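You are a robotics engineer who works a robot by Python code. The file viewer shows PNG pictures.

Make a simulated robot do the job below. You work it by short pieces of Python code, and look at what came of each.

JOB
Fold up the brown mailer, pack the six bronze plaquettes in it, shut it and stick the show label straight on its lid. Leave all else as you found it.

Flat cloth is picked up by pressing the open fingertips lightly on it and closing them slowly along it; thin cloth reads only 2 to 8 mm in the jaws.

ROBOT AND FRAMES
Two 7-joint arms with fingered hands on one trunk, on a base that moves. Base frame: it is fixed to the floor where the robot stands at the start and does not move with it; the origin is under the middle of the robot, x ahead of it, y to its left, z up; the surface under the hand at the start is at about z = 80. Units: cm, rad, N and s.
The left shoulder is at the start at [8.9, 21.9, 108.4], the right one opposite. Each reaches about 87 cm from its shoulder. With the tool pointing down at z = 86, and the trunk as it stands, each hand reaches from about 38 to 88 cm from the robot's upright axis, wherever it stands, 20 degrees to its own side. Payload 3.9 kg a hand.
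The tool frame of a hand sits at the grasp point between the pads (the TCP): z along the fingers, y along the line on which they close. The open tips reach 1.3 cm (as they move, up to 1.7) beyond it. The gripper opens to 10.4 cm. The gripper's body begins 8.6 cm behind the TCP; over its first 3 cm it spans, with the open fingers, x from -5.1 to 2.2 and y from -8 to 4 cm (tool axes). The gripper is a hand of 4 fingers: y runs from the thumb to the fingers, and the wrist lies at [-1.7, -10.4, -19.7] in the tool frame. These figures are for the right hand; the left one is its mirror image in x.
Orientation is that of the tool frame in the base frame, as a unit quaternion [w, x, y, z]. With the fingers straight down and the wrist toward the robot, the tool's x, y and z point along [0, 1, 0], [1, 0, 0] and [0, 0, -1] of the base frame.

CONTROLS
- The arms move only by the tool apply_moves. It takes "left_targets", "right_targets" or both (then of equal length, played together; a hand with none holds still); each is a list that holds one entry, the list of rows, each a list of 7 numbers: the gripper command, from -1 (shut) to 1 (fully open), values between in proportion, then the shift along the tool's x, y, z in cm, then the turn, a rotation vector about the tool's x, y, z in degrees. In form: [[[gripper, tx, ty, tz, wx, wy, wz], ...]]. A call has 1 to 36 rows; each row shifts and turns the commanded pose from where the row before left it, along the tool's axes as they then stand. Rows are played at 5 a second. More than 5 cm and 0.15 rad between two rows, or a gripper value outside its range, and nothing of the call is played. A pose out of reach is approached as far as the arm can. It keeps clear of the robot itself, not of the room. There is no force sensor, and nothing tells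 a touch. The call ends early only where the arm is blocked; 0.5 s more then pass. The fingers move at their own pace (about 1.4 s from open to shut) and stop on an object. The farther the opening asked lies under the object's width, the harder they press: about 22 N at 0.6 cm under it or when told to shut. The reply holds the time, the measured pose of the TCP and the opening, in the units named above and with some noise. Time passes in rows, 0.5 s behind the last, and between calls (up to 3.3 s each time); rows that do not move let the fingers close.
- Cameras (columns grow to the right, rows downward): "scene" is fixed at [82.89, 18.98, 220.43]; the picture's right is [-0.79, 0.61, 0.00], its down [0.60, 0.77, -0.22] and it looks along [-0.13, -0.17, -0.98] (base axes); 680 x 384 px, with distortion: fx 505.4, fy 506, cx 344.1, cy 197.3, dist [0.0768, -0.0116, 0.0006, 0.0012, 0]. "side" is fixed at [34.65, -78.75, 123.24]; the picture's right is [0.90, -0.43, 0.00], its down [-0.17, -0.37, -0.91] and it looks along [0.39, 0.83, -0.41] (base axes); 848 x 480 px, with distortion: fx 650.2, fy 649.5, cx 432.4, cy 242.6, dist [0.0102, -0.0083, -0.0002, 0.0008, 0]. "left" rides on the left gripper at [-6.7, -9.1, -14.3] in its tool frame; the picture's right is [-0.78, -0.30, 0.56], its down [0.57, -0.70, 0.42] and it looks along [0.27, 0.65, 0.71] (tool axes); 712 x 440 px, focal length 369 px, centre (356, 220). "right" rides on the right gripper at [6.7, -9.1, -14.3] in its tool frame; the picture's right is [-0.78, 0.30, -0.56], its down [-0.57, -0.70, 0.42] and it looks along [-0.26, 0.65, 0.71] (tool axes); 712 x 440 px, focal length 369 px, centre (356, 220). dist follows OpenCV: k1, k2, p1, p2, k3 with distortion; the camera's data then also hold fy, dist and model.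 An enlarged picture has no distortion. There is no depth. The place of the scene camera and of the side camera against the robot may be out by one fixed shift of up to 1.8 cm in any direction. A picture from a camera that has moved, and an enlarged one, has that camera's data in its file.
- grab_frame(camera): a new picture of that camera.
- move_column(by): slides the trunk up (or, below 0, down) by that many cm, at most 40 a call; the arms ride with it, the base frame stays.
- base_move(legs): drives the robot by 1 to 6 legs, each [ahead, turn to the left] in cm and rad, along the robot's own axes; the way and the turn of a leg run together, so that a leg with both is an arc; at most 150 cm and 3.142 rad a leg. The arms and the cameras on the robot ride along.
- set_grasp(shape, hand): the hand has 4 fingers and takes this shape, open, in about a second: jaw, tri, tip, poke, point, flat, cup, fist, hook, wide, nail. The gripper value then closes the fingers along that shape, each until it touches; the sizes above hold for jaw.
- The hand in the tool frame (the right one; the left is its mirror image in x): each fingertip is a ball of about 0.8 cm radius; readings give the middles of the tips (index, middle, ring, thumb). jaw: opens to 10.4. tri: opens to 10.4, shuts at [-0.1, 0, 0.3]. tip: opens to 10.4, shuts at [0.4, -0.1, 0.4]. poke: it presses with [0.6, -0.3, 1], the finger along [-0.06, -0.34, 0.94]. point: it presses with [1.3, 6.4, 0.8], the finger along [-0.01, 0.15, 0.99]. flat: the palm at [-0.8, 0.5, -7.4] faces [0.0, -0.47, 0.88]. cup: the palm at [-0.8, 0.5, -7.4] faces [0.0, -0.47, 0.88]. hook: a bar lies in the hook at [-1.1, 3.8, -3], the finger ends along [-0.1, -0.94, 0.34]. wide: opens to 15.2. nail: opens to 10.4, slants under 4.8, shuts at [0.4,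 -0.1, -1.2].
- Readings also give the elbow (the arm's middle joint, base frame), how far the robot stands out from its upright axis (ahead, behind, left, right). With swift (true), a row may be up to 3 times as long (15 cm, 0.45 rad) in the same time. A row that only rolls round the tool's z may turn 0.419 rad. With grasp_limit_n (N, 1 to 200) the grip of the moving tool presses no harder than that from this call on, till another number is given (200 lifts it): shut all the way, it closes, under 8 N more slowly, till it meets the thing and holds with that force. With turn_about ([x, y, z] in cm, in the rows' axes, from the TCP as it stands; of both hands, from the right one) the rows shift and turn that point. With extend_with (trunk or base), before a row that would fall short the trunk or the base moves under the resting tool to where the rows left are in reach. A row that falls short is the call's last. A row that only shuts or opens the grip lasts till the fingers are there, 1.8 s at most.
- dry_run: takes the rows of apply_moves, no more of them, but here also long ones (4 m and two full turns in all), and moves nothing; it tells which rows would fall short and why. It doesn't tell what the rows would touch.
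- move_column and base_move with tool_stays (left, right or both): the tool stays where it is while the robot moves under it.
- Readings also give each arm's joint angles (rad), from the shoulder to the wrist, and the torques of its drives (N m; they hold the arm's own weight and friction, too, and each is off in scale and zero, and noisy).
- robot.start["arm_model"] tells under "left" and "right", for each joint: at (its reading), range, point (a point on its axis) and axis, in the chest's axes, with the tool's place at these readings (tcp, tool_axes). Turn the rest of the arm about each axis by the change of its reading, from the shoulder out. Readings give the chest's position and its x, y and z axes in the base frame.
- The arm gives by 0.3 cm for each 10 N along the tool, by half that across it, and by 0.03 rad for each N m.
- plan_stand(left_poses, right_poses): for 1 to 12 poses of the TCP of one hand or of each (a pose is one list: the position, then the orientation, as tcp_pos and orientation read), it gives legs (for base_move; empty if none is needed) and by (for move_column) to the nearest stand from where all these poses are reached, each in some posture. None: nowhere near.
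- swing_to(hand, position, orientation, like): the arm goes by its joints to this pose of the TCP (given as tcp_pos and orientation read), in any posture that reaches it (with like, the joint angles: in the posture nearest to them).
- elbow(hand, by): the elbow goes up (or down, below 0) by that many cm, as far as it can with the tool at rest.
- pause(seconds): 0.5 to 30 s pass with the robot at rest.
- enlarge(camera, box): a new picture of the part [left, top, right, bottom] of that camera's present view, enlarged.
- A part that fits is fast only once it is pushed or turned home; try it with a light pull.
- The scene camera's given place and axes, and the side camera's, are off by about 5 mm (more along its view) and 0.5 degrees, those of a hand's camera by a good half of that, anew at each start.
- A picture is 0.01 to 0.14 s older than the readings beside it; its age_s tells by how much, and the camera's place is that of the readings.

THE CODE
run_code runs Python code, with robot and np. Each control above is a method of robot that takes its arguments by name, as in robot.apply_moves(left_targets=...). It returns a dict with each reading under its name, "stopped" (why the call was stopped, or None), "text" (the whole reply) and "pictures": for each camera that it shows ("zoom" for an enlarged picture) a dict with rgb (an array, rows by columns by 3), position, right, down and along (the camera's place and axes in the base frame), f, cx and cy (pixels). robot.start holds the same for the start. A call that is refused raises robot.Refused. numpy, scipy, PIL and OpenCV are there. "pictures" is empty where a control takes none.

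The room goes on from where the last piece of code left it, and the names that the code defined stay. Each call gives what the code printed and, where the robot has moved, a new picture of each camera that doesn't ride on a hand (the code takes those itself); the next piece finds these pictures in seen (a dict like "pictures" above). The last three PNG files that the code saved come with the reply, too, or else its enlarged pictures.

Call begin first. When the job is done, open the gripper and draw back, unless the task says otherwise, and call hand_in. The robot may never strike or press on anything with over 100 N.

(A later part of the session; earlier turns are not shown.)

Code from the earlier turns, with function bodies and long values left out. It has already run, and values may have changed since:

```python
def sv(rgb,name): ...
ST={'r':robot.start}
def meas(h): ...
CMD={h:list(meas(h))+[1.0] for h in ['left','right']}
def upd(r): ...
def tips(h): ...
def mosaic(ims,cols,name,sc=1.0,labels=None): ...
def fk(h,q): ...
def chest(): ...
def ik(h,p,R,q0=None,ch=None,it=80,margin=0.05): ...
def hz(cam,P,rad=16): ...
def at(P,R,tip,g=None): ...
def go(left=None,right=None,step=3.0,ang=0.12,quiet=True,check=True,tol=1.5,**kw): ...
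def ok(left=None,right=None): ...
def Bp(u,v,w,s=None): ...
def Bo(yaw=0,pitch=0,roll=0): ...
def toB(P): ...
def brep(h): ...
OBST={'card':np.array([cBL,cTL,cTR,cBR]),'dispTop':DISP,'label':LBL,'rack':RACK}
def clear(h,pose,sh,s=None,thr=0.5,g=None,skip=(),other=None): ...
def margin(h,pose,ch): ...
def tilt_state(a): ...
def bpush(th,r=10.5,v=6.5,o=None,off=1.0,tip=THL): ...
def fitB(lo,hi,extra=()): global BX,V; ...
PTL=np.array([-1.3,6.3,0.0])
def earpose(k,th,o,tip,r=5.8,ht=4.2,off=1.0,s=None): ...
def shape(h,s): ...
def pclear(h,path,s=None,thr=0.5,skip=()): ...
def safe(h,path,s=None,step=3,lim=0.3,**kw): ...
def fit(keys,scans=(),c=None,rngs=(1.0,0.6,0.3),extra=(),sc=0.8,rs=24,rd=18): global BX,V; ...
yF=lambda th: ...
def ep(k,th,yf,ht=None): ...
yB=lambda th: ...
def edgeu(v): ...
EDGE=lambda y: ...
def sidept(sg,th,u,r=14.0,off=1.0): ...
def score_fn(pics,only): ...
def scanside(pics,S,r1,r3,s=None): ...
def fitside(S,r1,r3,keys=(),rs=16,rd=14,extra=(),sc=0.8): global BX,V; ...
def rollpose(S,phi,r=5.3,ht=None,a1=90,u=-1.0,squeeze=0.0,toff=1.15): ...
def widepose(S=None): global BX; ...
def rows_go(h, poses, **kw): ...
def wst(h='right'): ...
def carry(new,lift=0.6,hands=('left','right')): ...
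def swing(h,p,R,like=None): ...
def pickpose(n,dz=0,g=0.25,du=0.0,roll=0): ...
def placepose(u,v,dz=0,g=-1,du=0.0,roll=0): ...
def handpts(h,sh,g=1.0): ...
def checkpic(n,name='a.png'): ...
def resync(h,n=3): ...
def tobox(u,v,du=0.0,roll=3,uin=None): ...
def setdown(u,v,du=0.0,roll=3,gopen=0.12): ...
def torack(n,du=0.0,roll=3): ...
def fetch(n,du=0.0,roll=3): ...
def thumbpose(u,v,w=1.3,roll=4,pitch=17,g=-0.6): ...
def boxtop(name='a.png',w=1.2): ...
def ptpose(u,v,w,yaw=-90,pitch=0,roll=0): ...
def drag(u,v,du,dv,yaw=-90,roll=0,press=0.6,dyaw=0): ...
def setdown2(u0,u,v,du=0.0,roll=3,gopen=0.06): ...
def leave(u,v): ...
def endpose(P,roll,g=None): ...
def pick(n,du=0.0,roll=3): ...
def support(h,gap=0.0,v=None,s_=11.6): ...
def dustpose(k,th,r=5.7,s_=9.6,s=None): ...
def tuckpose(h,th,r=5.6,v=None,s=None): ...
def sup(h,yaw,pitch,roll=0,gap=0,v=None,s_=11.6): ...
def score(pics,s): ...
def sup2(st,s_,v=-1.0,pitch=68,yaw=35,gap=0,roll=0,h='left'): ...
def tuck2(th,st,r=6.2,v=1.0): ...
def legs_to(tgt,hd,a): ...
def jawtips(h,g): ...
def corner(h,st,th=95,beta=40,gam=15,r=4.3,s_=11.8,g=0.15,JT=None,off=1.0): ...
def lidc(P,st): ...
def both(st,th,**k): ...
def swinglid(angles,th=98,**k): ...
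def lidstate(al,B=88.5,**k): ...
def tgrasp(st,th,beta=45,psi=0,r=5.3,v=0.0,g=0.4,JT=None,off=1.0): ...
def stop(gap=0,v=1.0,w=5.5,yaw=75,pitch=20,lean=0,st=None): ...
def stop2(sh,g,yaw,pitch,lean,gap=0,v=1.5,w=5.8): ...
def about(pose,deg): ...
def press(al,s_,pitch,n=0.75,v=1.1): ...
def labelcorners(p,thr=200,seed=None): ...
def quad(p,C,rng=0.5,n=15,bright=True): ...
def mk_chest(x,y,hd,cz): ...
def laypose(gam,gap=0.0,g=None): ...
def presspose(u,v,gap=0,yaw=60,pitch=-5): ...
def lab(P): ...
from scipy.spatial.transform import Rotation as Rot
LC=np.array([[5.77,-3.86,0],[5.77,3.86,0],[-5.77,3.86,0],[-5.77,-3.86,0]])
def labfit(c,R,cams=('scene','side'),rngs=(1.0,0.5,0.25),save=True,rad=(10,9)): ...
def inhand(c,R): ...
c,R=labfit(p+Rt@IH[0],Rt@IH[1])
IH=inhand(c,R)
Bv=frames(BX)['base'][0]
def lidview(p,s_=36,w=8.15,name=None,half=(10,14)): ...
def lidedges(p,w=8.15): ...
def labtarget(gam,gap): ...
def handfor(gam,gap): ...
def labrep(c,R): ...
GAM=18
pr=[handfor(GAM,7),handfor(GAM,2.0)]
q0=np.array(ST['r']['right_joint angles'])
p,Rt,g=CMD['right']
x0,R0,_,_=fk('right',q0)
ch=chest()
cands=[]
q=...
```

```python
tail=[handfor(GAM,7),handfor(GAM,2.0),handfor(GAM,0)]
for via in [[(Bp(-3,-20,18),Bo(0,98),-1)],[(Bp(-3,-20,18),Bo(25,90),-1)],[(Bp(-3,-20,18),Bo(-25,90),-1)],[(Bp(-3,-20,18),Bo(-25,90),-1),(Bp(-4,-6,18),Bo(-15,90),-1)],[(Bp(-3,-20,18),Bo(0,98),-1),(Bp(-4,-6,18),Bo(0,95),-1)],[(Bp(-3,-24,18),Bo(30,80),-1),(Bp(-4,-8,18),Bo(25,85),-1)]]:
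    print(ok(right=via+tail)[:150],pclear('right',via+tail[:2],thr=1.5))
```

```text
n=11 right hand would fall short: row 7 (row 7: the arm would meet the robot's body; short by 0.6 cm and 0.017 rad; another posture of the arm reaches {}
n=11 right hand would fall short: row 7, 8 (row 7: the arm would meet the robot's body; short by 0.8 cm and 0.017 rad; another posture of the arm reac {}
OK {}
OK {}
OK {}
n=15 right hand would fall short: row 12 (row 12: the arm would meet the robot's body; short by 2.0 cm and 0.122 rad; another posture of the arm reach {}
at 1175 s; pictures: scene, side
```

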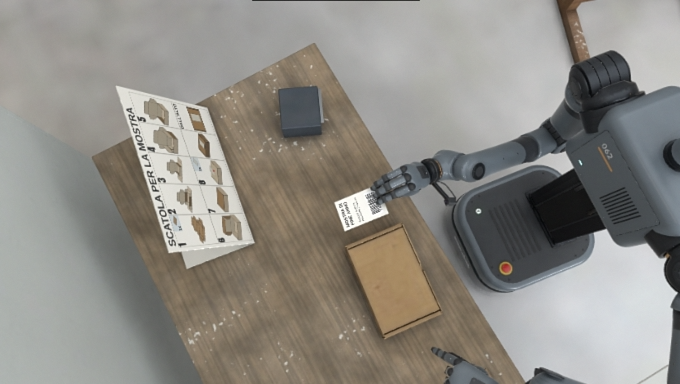

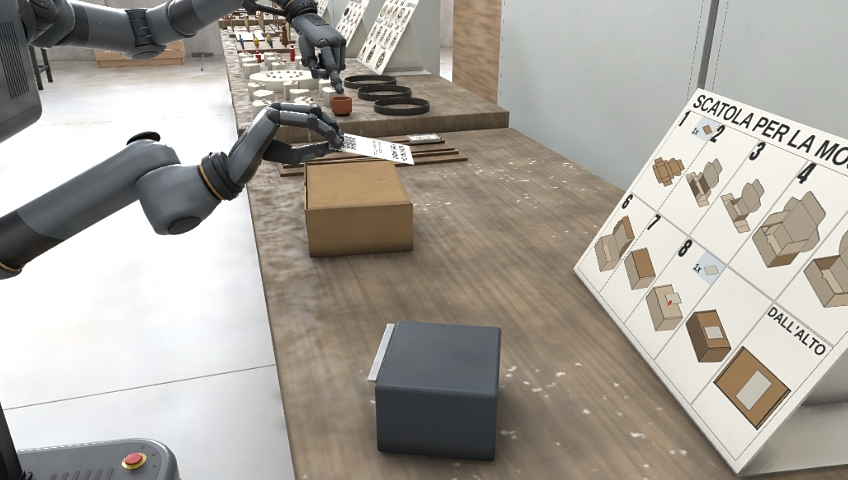

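```python
go(right=[(Bp(-3,-20,19),Bo(-25,90),-1)],step=1.5,ang=0.08)
print(toB(ST['r']['right_elbow']),ST['r']['right_joint angles'])
go(right=[(Bp(-4,-6,19),Bo(-15,90),-1)],step=1.5,ang=0.08)
print(toB(ST['r']['right_elbow']),ST['r']['right_joint angles'])
upd(robot.elbow(hand='right',by=3));print(toB(ST['r']['right_elbow']),ST['r']['right_joint angles'])
pp,RR=meas('right');c,R=labfit(pp+RR@IH[0],RR@IH[1]);print(inhand(c,R)[0].round(2),IH[0].round(2))
IH=inhand(c,R)
pr=[handfor(GAM,5),handfor(GAM,2.0)]
print(ok(right=pr+[handfor(GAM,0)]),pclear('right',pr,thr=1.5))
go(right=pr,step=1.2,ang=0.08);upd(robot.pause(seconds=1))
c,R=labfit(*labtarget(GAM,2.0));labrep(c,R);print(inhand(c,R)[0].round(2),IH[0].round(2));brep('right');print(ST['r']['right_joint angles'])
```

```text
[-54.63 -23.55   4.56] [-0.059, 0.082, -0.407, 2.007, 1.054, 0.777, -1.421]
[-49.51 -26.13   5.33] [0.145, 0.208, -0.754, 1.95, 1.272, 1.021, -1.585]
[-44.02 -31.32   8.35] [0.342, 0.414, -0.911, 1.967, 1.496, 1.269, -1.628]
label [67.31 13.5  98.77] ypr [-34.87   4.12   6.06] n 128 med 0.007
[-0.04 -0.24  4.96] [-0.27 -0.18  4.88]
OK {}
label [68.29 18.68 91.9 ] ypr [-15.29  18.18  -0.1 ] n 126 med 0.006
  far [ 5.76 -2.22 10.1 ] near [-5.2  -2.16 13.7 ] ypr [-0.29 18.18 -0.1 ] far corners w [np.float64(10.108631923817342), np.float64(10.096405242980723)]
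[-0.14 -0.34  4.87] [-0.04 -0.24  4.96]
right tcpB [-4.34 -2.46 13.44] err [ 0.04 -0.02 -0.05] w 0.0 tipsB [[-4.0, -1.7, 13.7], [-3.8, -3.5, 14.1], [-3.9, -5.3, 13.7], [-4.4, -2.6, 12.5]]
[0.302, 0.595, -0.876, 2.096, 1.841, 0.916, -1.597]
at 1183 s; pictures: scene, side, lab.png
```

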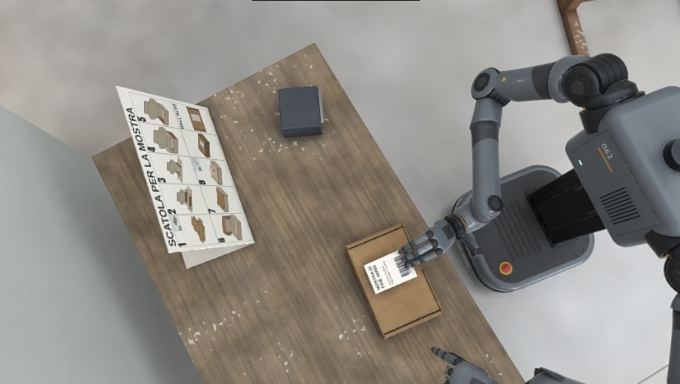

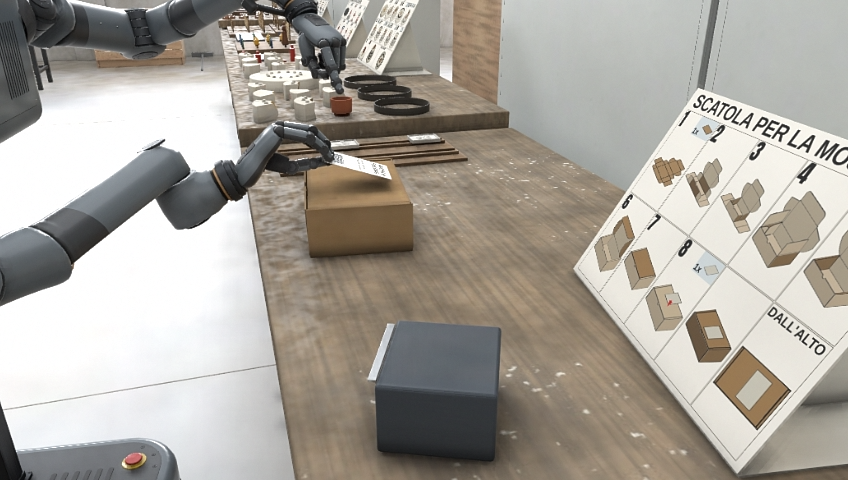

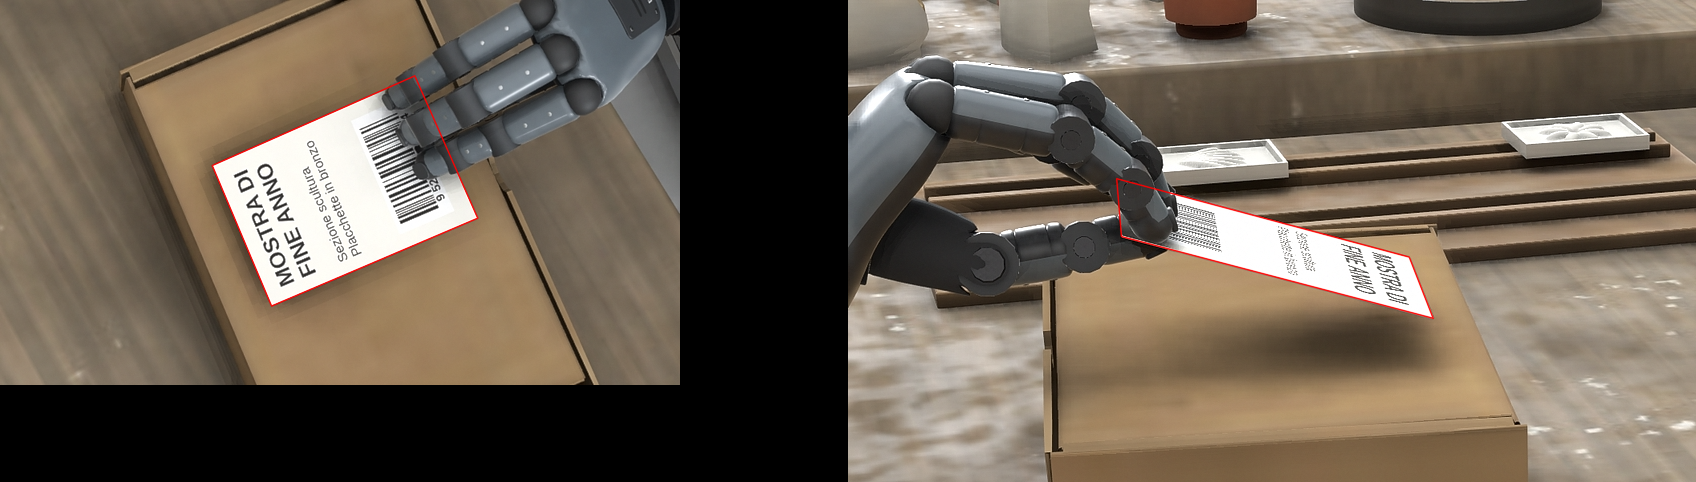

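```python
IH=inhand(c,R)
cl,Rl=labtarget(GAM,0.0);OBST['label']=cl+LC@Rl.T
def lpress(u,v,w,yaw=80,pitch=0): return at(Bp(u,v,w),Bo(-yaw,pitch),PTL,1.0)
print(clear('left',lpress(4.85,-2.05,9.3),'point',thr=1.5,other=('right',handfor(GAM,0),'jaw')))
OBST['label']=c+LC@R.T
pl=[lpress(4,6,19),lpress(4.85,-2.05,14.5)]
print(pclear('left',pl,thr=1.0),ok(left=pl+[lpress(4.85,-2.05,9)]))
go(left=pl,step=2.0)
def correct(c,R,gam,gap):
    cl,Rl=labtarget(gam,gap);D=Rl@R.T;p,Rt,g=CMD['right']
    return (cl+D@(p-c),D@Rt,-1.0)
go(right=[correct(c,R,GAM,0.6)],step=0.4);upd(robot.pause(seconds=1))
c,R=labfit(*labtarget(GAM,0.6),rngs=(0.5,0.25));labrep(c,R);brep('right');brep('left')
```

```text
{'idxTip-label': -0.1, 'idxTip-Lid': 0.3, 'idx-label': 0.8, 'idx-Lid': 1.3, 'thTip-label': 2.1, 'th-label': 2.4}
{} OK
label [68.34 18.86 90.57] ypr [-14.82  18.23   0.02] n 113 med 0.012
  far [ 5.77 -1.98  8.76] near [-5.19 -2.02 12.37] ypr [ 0.18 18.23  0.02] far corners w [np.float64(8.762794571276373), np.float64(8.765771435960303)]
right tcpB [-4.35 -2.32 12.2 ] err [-0.04  0.01  0.02] w 0.0 tipsB [[-4.0, -1.6, 12.4], [-3.7, -3.3, 12.8], [-3.8, -5.1, 12.5], [-4.4, -2.5, 11.3]]
left tcpB [ 4.88  4.35 14.71] err [-0.15 -0.03  0.21] w 0.01 tipsB [[4.7, -1.7, 14.3], [5.9, 5.1, 20.4], [7.7, 5.9, 20.8], [3.6, 1.1, 17.2]]
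at 1188 s; pictures: scene, side, lab.png
```

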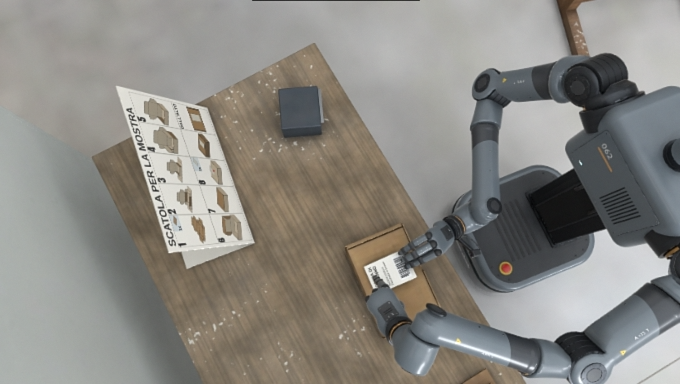

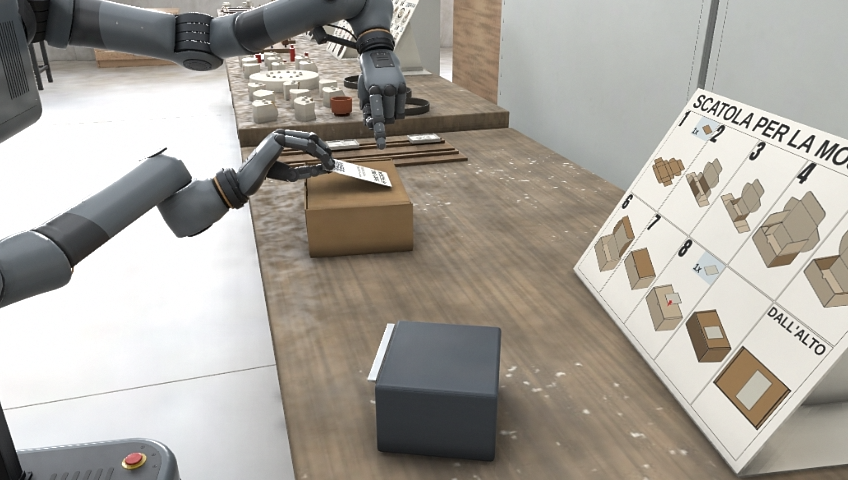

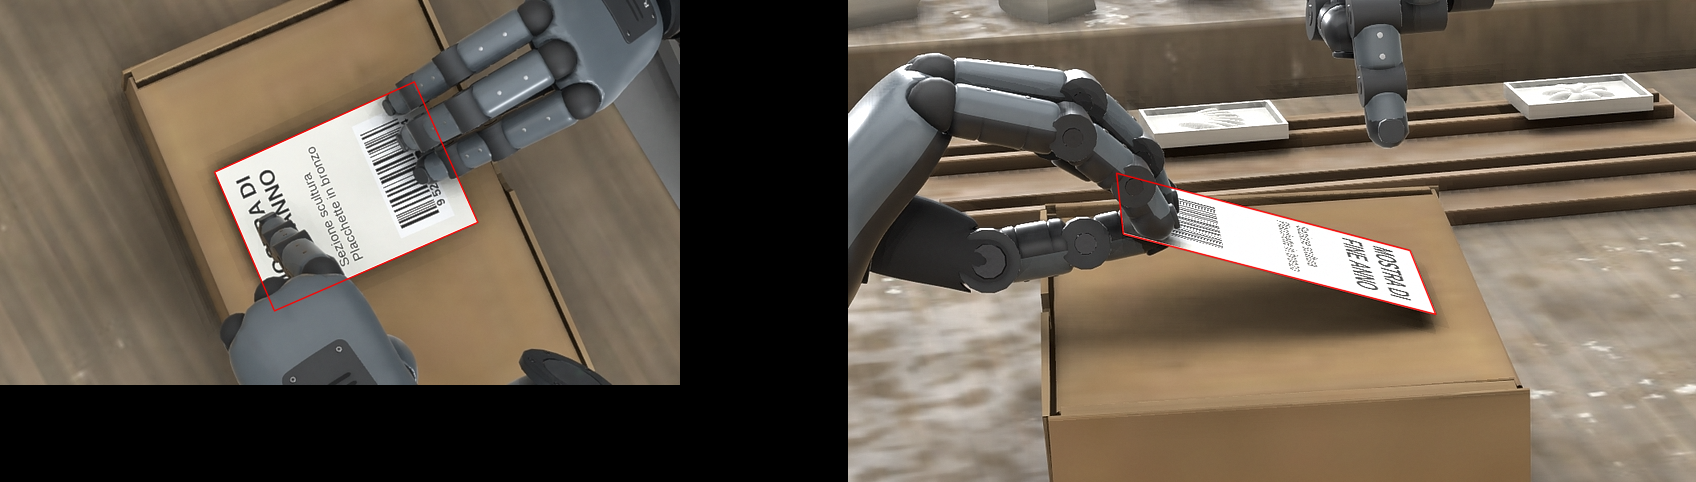

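```python
p,Rt,g=CMD['right']
go(right=[(p+Bv@[0.05,-0.04,-0.7],Rt,-1.0)],step=0.18);upd(robot.pause(seconds=1))
c,R=labfit(*labtarget(GAM,0.0),rngs=(0.5,0.25));labrep(c,R);brep('right')
z=hz('side',Bp(4,-3,8.5),4);sv(z['rgb'],'a.png')
```

```text
label [68.3  18.81 89.92] ypr [-14.8   16.88   0.07] n 113 med 0.011
  far [ 5.79 -2.04  8.24] near [-5.26 -2.07 11.59] ypr [ 0.2  16.88  0.07] far corners w [np.float64(8.236224065452333), np.float64(8.245604545403637)]
right tcpB [-4.45 -2.48 11.35] err [-0.19 -0.11 -0.13] w 0.0 tipsB [[-4.1, -1.7, 11.6], [-3.8, -3.5, 12.0], [-3.9, -5.3, 11.6], [-4.5, -2.6, 10.4]]
at 1190 s; pictures: scene, side, lab.png, a.png
```

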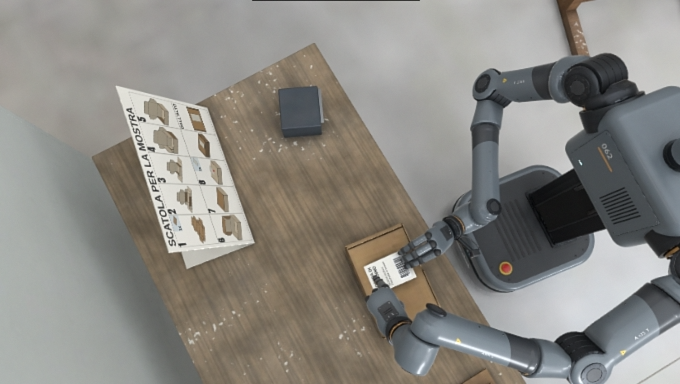

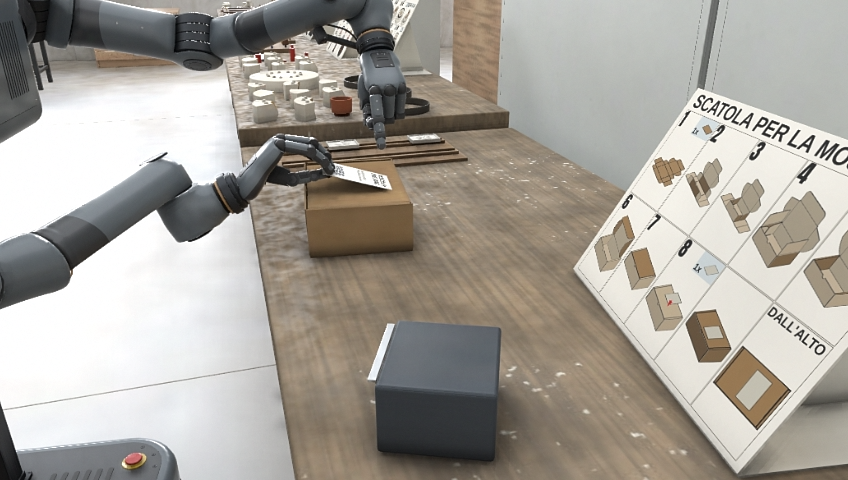

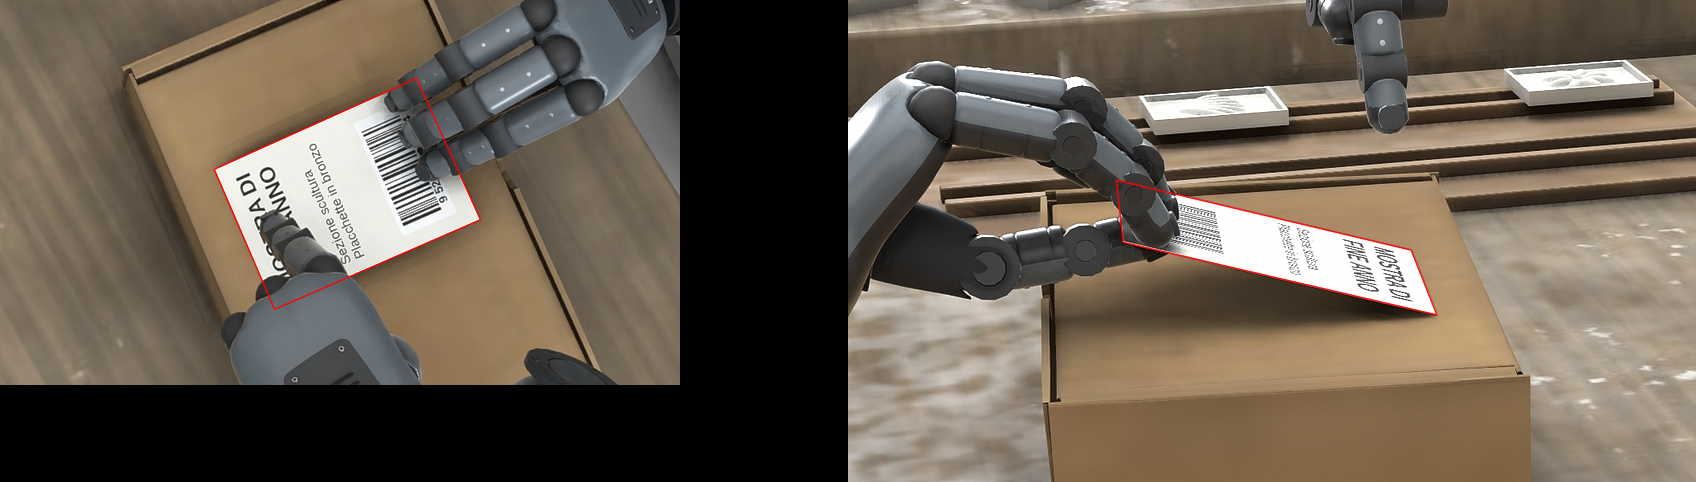

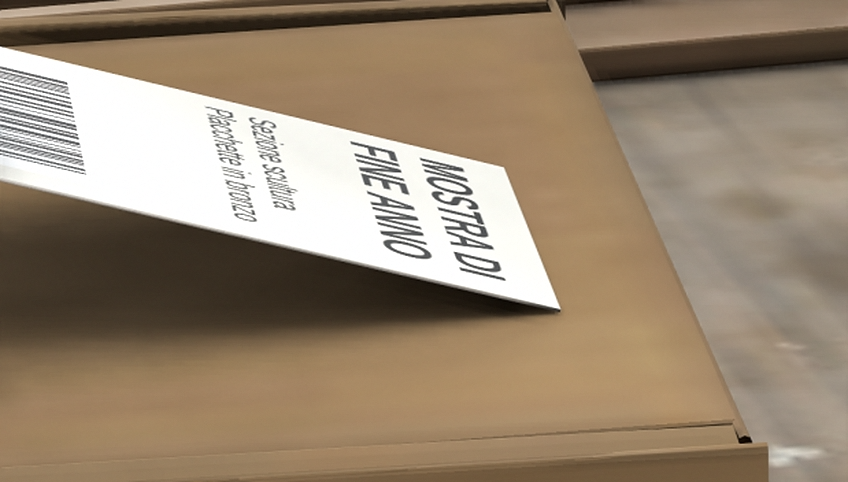

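```python
go(left=[lpress(4.95,-2.35,10.5)],step=1.0)
print(toB(tips('left'))[0])
go(left=[lpress(4.95,-2.35,9.2)],step=0.25);upd(robot.pause(seconds=0.6))
print(toB(tips('left'))[0],ST['r']['left_fingertips'][0]);brep('left')
c,R=labfit(c,R,rngs=(0.5,0.25));labrep(c,R)
z=hz('side',Bp(-2,-3,10),8);sv(z['rgb'],'a.png')
```

```text
[ 4.96 -1.89 10.47]
[ 5.05 -1.94  9.01] [-1.18, 5.89, 0.36]
left tcpB [5.22 4.06 9.39] err [ 0.08 -0.02  0.19] w 0.01 tipsB [[5.0, -1.9, 9.0], [6.2, 4.8, 15.0], [8.1, 5.6, 15.5], [3.9, 0.8, 11.9]]
label [68.31 18.81 89.91] ypr [-14.78  16.91   0.17] n 90 med 0.008
  far [ 5.79 -2.03  8.23] near [-5.25 -2.07 11.59] ypr [ 0.22 16.91  0.17] far corners w [np.float64(8.220964513160467), np.float64(8.242395882843638)]
at 1194 s; pictures: scene, side, lab.png, a.png
```

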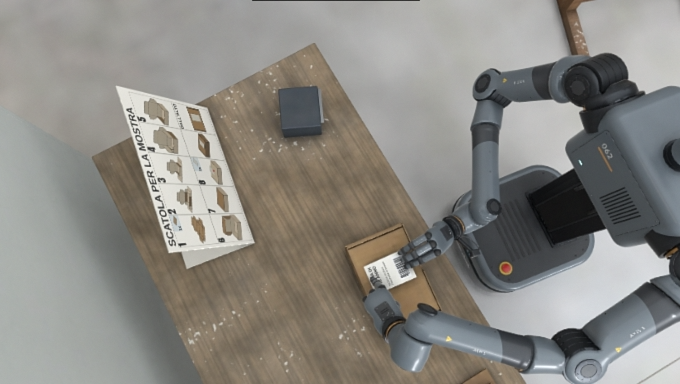

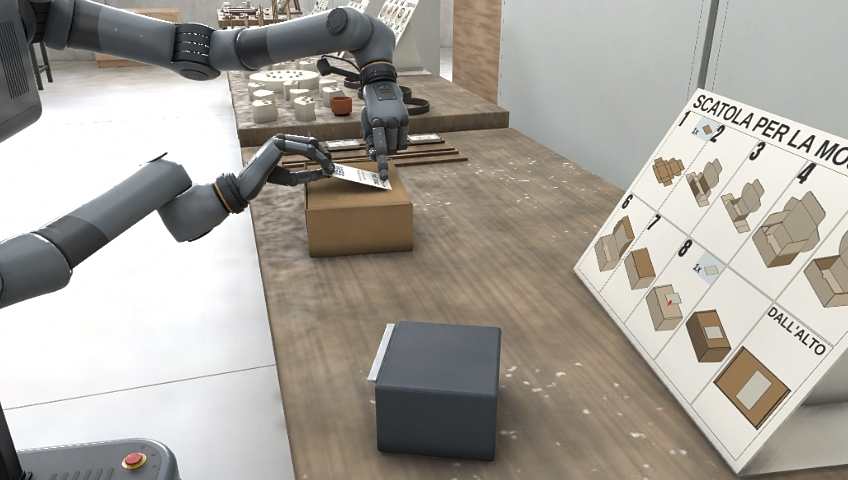

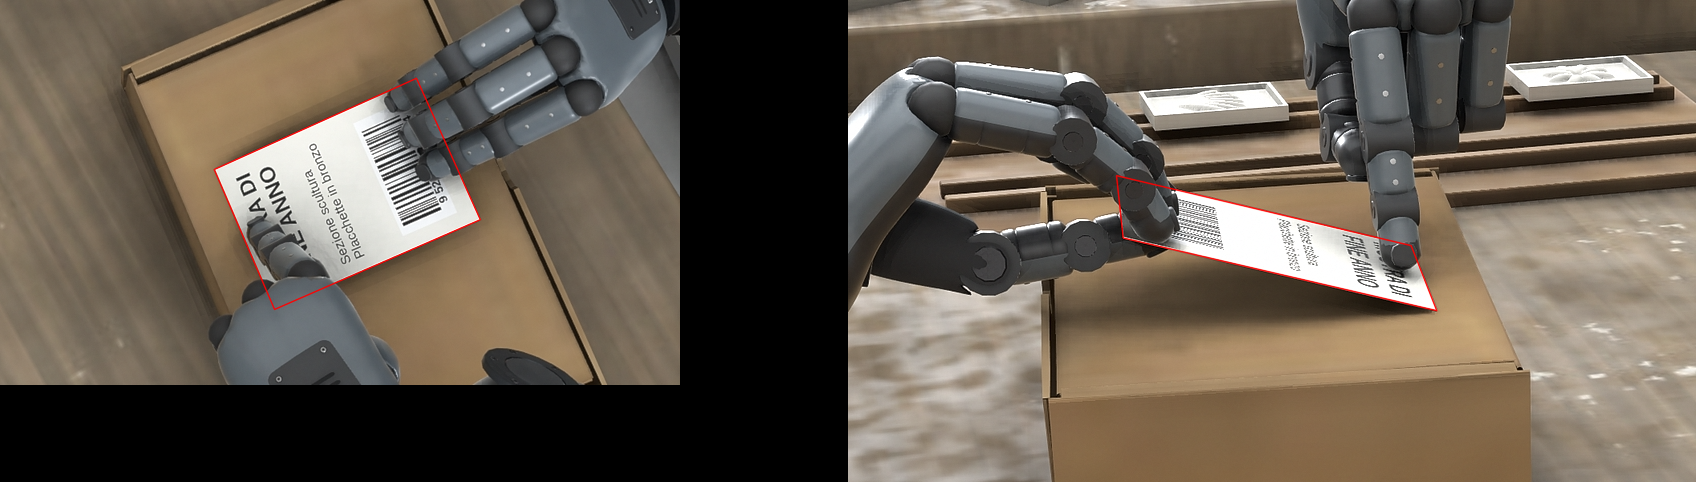

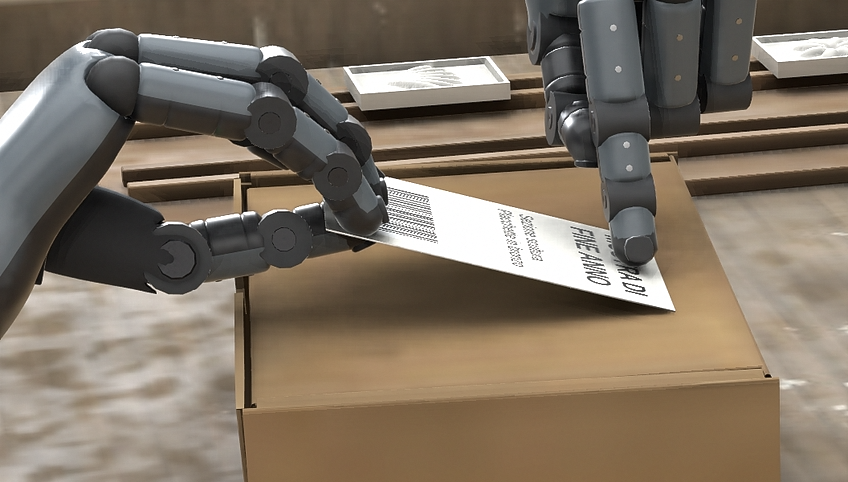

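```python
go(left=[lpress(4.85,-2.35,8.85)],step=0.12);upd(robot.pause(seconds=0.6))
print(toB(tips('left'))[0],ST['r']['left_fingertips'][0]);brep('left')
c,R=labfit(c,R,rngs=(0.5,0.25),save=False);labrep(c,R)
p,Rt,g=CMD['right']
go(right=[(p+[0,0,0.15],Rt,-0.82)],step=0.1);upd(robot.pause(seconds=0.8))
print(ST['r']['right_width'],ST['r']['right_fingertips']);brep('right')
c,R=labfit(c,R,rngs=(0.8,0.5,0.25));labrep(c,R)
z=hz('side',Bp(-2,-3,10),8);sv(z['rgb'],'a.png')
```

```text
[ 4.77 -2.42  9.01] [-1.33, 6.35, 0.07]
left tcpB [5.01 4.06 9.08] err [-0.03 -0.02  0.23] w 0.02 tipsB [[4.8, -2.4, 9.0], [6.0, 4.8, 14.7], [7.9, 5.6, 15.2], [3.7, 0.8, 11.6]]
label [68.3  18.8  89.91] ypr [-14.8   16.93   0.21] n 92 med 0.008
  far [ 5.78 -2.04  8.23] near [-5.26 -2.08 11.59] ypr [ 0.2  16.93  0.21] far corners w [np.float64(8.218102506325238), np.float64(8.245352945737693)]
1.0 [[0.77, 1.2, 0.42], [-1.07, 1.22, 0.43], [-3.11, 1.36, 0.11], [-0.06, -1.58, 0.33]]
right tcpB [-4.33 -2.35 11.68] err [-0.07  0.03  0.05] w 1.0 tipsB [[-3.7, -1.4, 12.7], [-3.5, -3.2, 12.8], [-3.5, -5.3, 13.2], [-4.4, -2.5, 10.1]]
label [68.28 18.82 89.81] ypr [-14.73  15.93   0.2 ] n 102 med 0.008
  far [ 5.79 -2.02  8.23] near [-5.31 -2.08 11.39] ypr [ 0.27 15.93  0.2 ] far corners w [np.float64(8.21249802387284), np.float64(8.237994565856226)]
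at 1199 s; pictures: scene, side, lab.png, a.png
```

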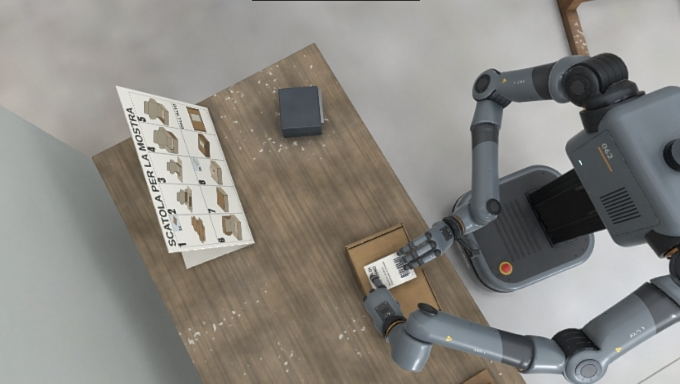

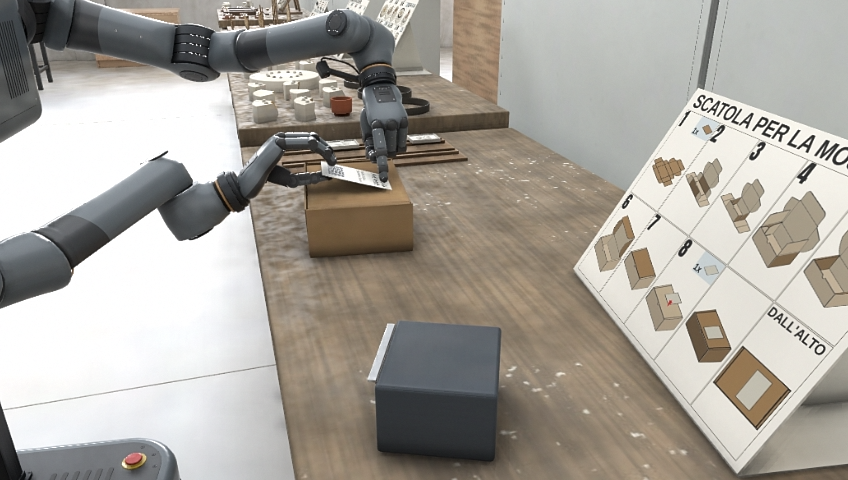

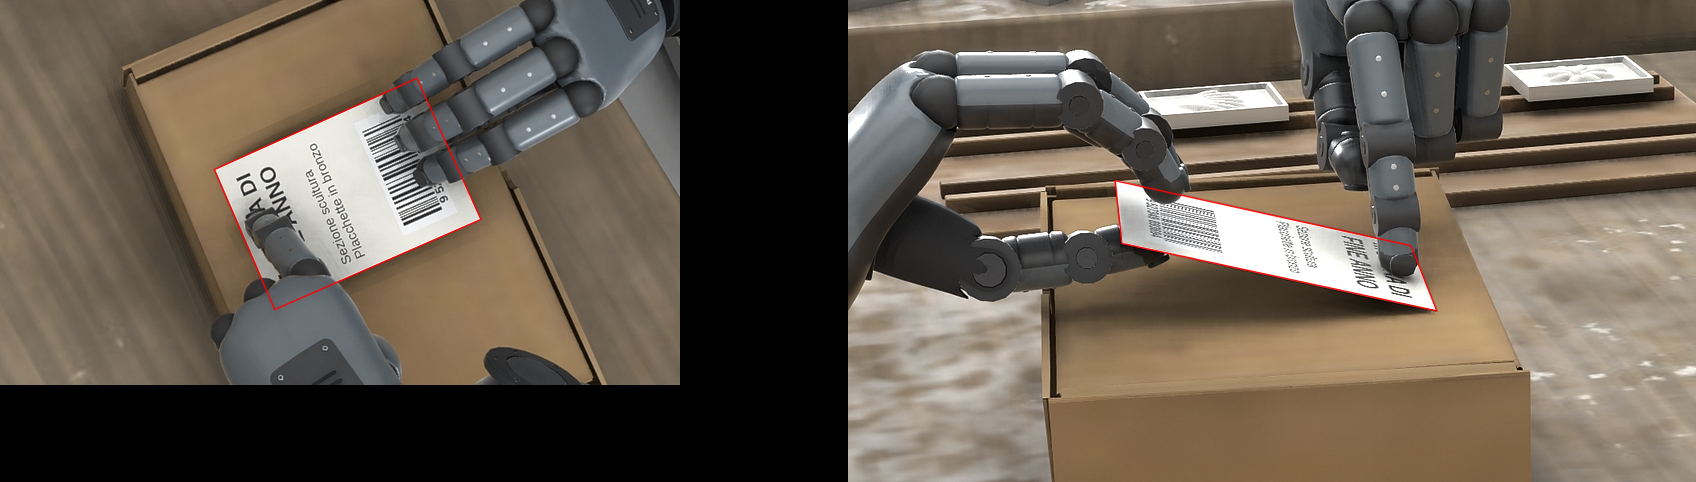

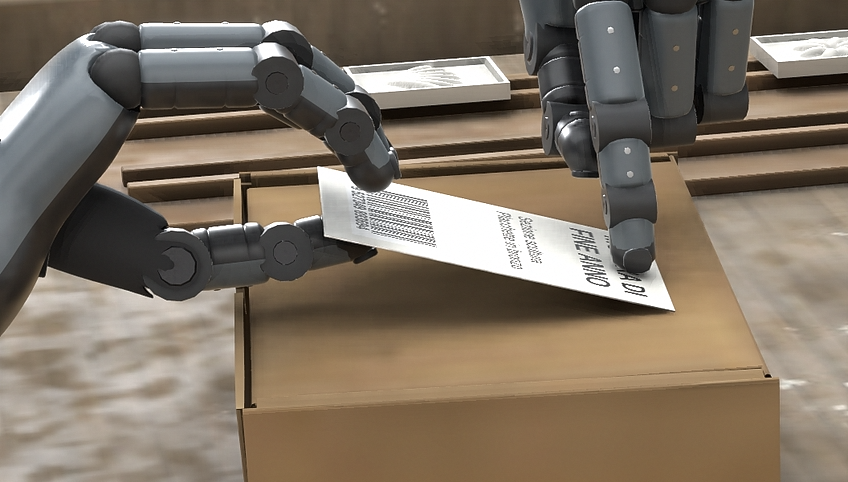

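```python
p,Rt,g=CMD['right']
go(right=[(p+Bv@[-1.0,0,0.0],Rt,None)],step=0.15);upd(robot.pause(seconds=0.5))
c,R=labfit(c,R,rngs=(0.8,0.5,0.25),save=False);labrep(c,R)
z0=hz('side',Bp(-2,-3,10),8)
go(right=[(p+Bv@[-2.4,0,0.0],Rt,None)],step=0.15);upd(robot.pause(seconds=0.8))
z=hz('side',Bp(-2,-3,10),8);mosaic([z0['rgb'],z['rgb']],2,'a.png')
c,R=labfit(*labtarget(0,0),rngs=(1.0,0.5,0.25));labrep(c,R)
```

```text
label [68.26 18.86 89.73] ypr [-14.85  15.22   0.19] n 109 med 0.008
  far [ 5.78 -2.    8.22] near [-5.36 -2.03 11.25] ypr [ 0.14 15.22  0.19] far corners w [np.float64(8.20720729952535), np.float64(8.231343514128383)]
label [68.05 18.98 88.14] ypr [-14.99  -0.95  -0.13] n 135 med 0.009
  far [ 5.74 -1.96  8.23] near [-5.79 -1.96  8.04] ypr [ 0.01 -0.95 -0.13] far corners w [np.float64(8.241768950121724), np.float64(8.22440182770778)]
at 1204 s; pictures: scene, side, a.png, lab.png
```

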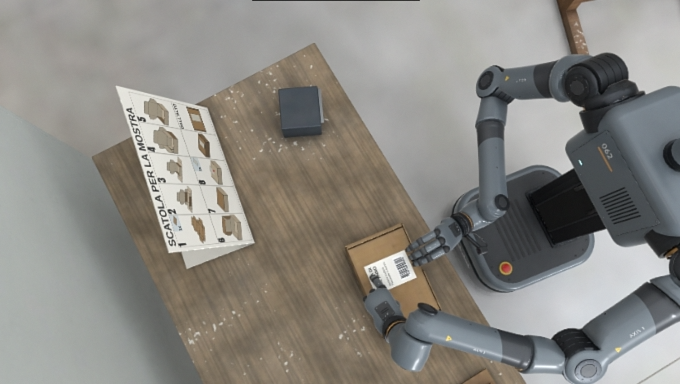

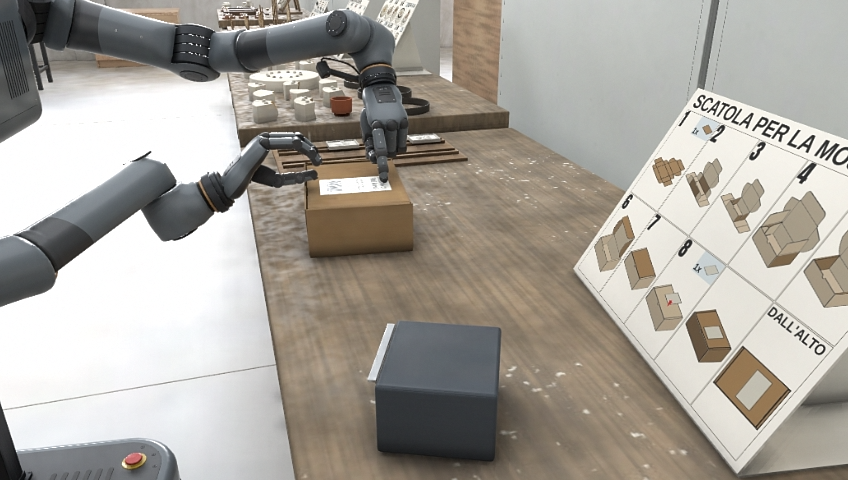

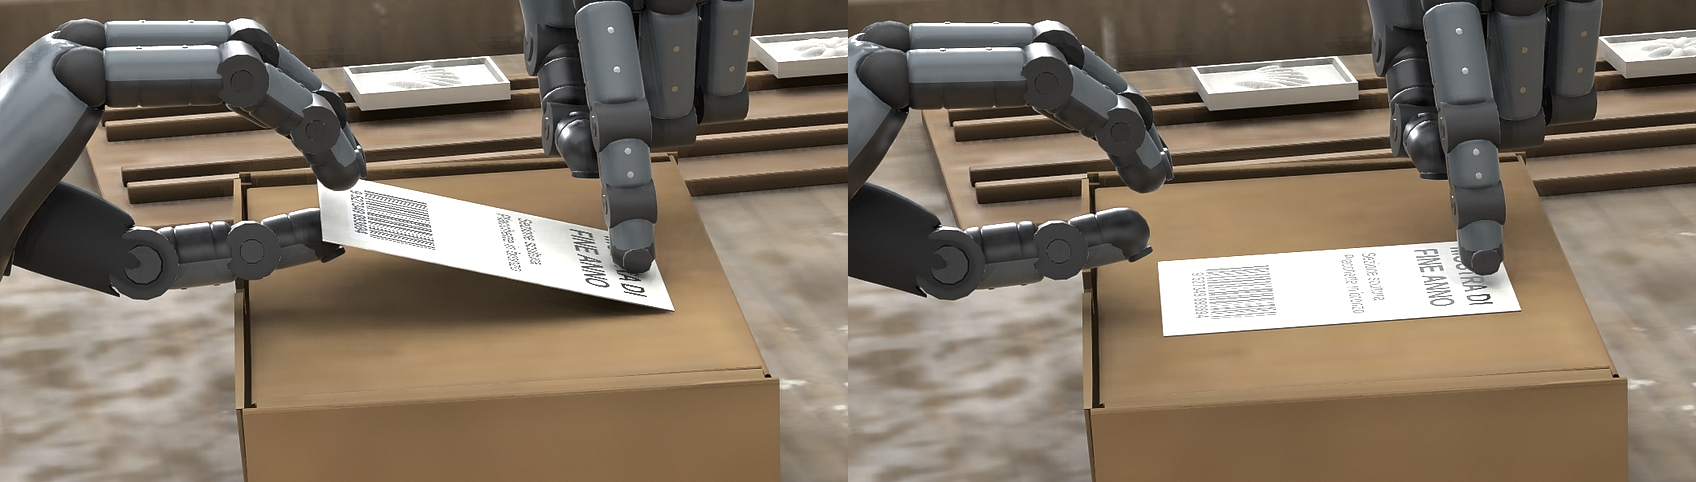

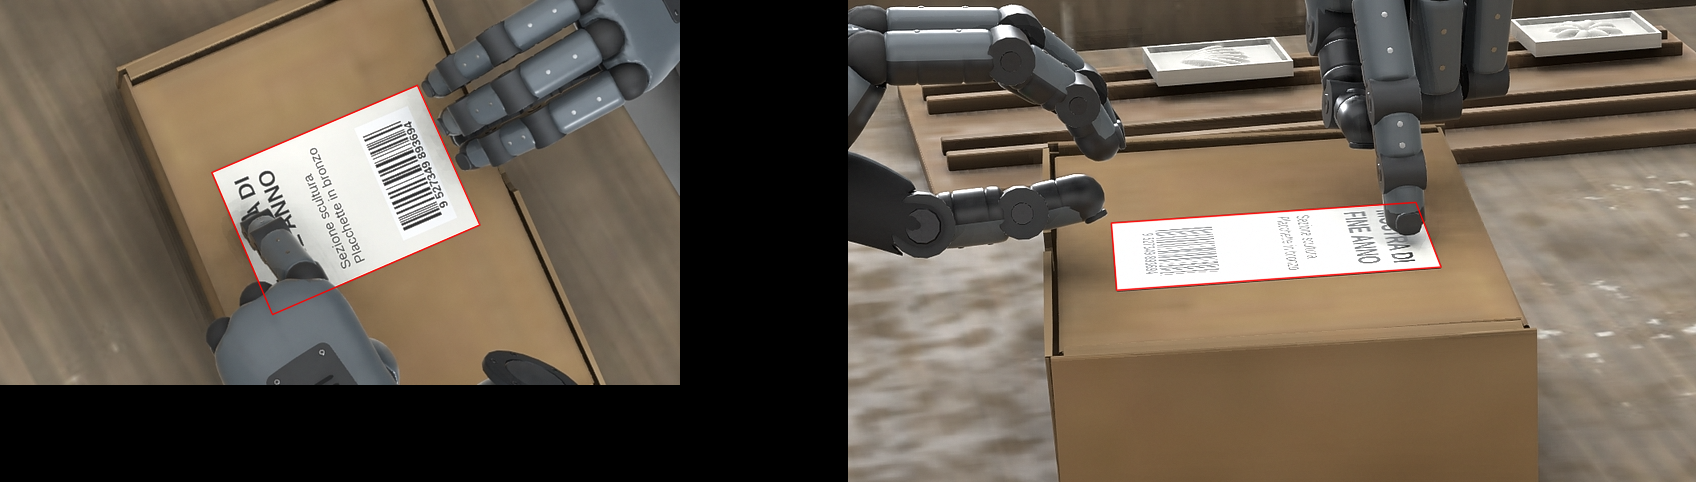

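```python
OBST['label']=c+LC@R.T
p,Rt,g=CMD['right']
go(right=[(p+Bv@[-3,0,1.5],Rt,None),(p+Bv@[-5,-8,7],Bo(0,70),1.0),(Bp(-8,-24,24),Bo(10,40),1.0)],step=2.0,ang=0.1)
go(left=[lpress(4.85,-2.35,8.6)],step=0.12);upd(robot.pause(seconds=1.0))
go(left=[lpress(4.85,-2.35,10.0)],step=0.3)
go(left=[lpress(2,0,17,yaw=60,pitch=10)],step=2)
shape('left','poke');print(ST['r']['left_fingertips'])
c,R=labfit(c,R,rngs=(0.5,0.25));labrep(c,R)
PKL=np.array(ST['r']['left_fingertips'][0])
def poke(u,v,w,yaw=50,pitch=15): return at(Bp(u,v,w),Bo(-yaw,pitch),PKL,1.0)
for u,v in [(0,-2),(4.5,-4.7),(-4.5,-4.7),(-4.5,0.7)]: print(round(margin('left',poke(u,v,8.8),chest()),2),clear('left',poke(u,v,9.0),'poke',thr=1.0))
```

```text
Traceback (most recent call last):
  File "code191", line 3, in <module>
    go(right=[(p+Bv@[-3,0,1.5],Rt,None),(p+Bv@[-5,-8,7],Bo(0,70),1.0),(Bp(-8,-24,24),Bo(10,40),1.0)],step=2.0,ang=0.1)
    ~~^^^^^^^^^^^^^^^^^^^^^^^^^^^^^^^^^^^^^^^^^^^^^^^^^^^^^^^^^^^^^^^^^^^^^^^^^^^^^^^^^^^^^^^^^^^^^^^^^^^^^^^^^^^^^^^^
  File "code16", line 9, in go
    if 'every row is in reach' not in r['text']: raise Fail(f'DRY n={len(idx)} '+r['text'].split('\n')[0]+' | '+' '.join(l for l in r['text'].split('\n')[1:] if 'short' in l))
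                                                 ^^^^^^^^^^^^^^^^^^^^^^^^^^^^^^^^^^^^^^^^^^^^^^^^^^^^^^^^^^^^^^^^^^^^^^^^^^^^^^^^^^^^^^^^^^^^^^^^^^^^^^^^^^^^^^^^^^^^^^^^^^^^^^
Fail: DRY n=15 right hand would fall short: row 10, 11, 12, 13, 14, 15 (row 10: joint 4, 5 at its end (1 is at the shoulder); short by 1.7 cm and 0.07 rad; another posture of the arm reaches the last pose; with extend_with the robot looks for a place from which the rows are in reach) |
at 1204 s; pictures: scene, side
```

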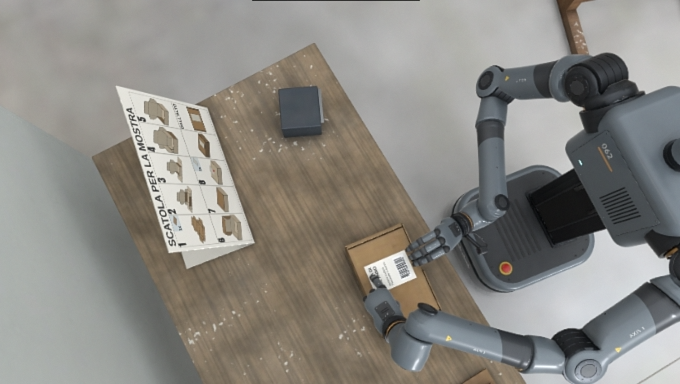

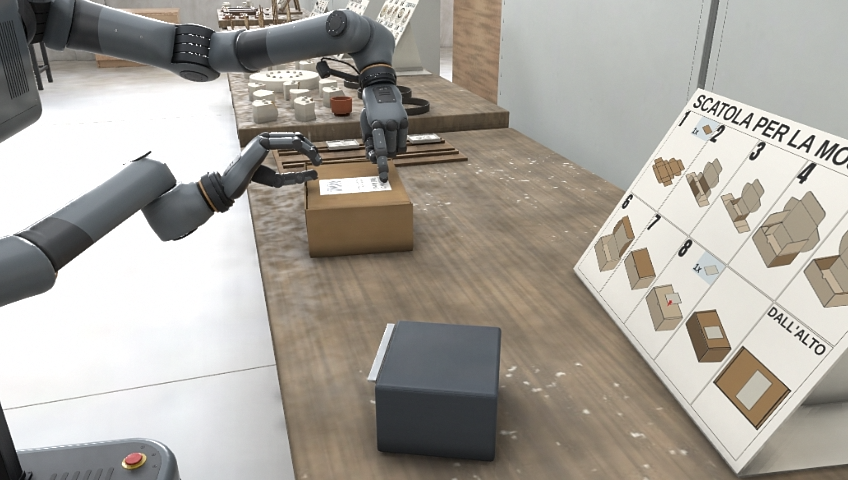

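```python
pr=[(p+Bv@[-3,0,1.5],Rt,None),(p+Bv@[-6,-6,4],Rt,None),(p+Bv@[-7,-18,6],Bo(0,85),1.0)]
print(ok(right=pr),pclear('right',pr,thr=1.0))
go(right=pr,step=2.0,ang=0.1)
go(left=[lpress(4.85,-2.35,8.6)],step=0.12);upd(robot.pause(seconds=1.0))
go(left=[lpress(4.85,-2.35,10.0)],step=0.3)
go(left=[lpress(2,0,19,yaw=60,pitch=10)],step=2)
shape('left','poke');print(ST['r']['left_fingertips'])
c,R=labfit(c,R,rngs=(0.5,0.25));labrep(c,R)
PKL=np.array(ST['r']['left_fingertips'][0])
def poke(u,v,w,yaw=50,pitch=15): return at(Bp(u,v,w),Bo(-yaw,pitch),PKL,1.0)
for u,v in [(0,-2),(4.5,-4.7),(-4.5,-4.7),(-4.5,0.7)]: print(round(margin('left',poke(u,v,8.8),chest()),2),clear('left',poke(u,v,9.0),'poke',thr=1.0))
```

```text
OK {}
[[-0.61, -0.55, -0.01], [1.09, -0.25, -4.19], [2.97, -0.67, -4.92], [-1.83, 0.13, -3.44]]
label [68.04 18.98 88.14] ypr [-15.07  -1.1   -0.11] n 176 med 0.01
  far [ 5.73 -1.97  8.25] near [-5.8  -1.96  8.03] ypr [-0.07 -1.1  -0.11] far corners w [np.float64(8.26007778511655), np.float64(8.245342746363008)]
0.74 {'idxTip-Lid': -0.1, 'idxTip-label': -0.1, 'idx-label': 1.0}
0.96 {'idxTip-label': -0.2, 'idxTip-Lid': -0.1, 'idx-label': 0.9, 'idx-Lid': 1.0}
0.6 {'idxTip-Lid': 0.0, 'idxTip-label': -0.0, 'idx-label': 1.1}
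0.53 {'idxTip-Lid': 0.0, 'idxTip-label': -0.0, 'idx-label': 1.1}
at 1213 s; pictures: scene, side, lab.png
```

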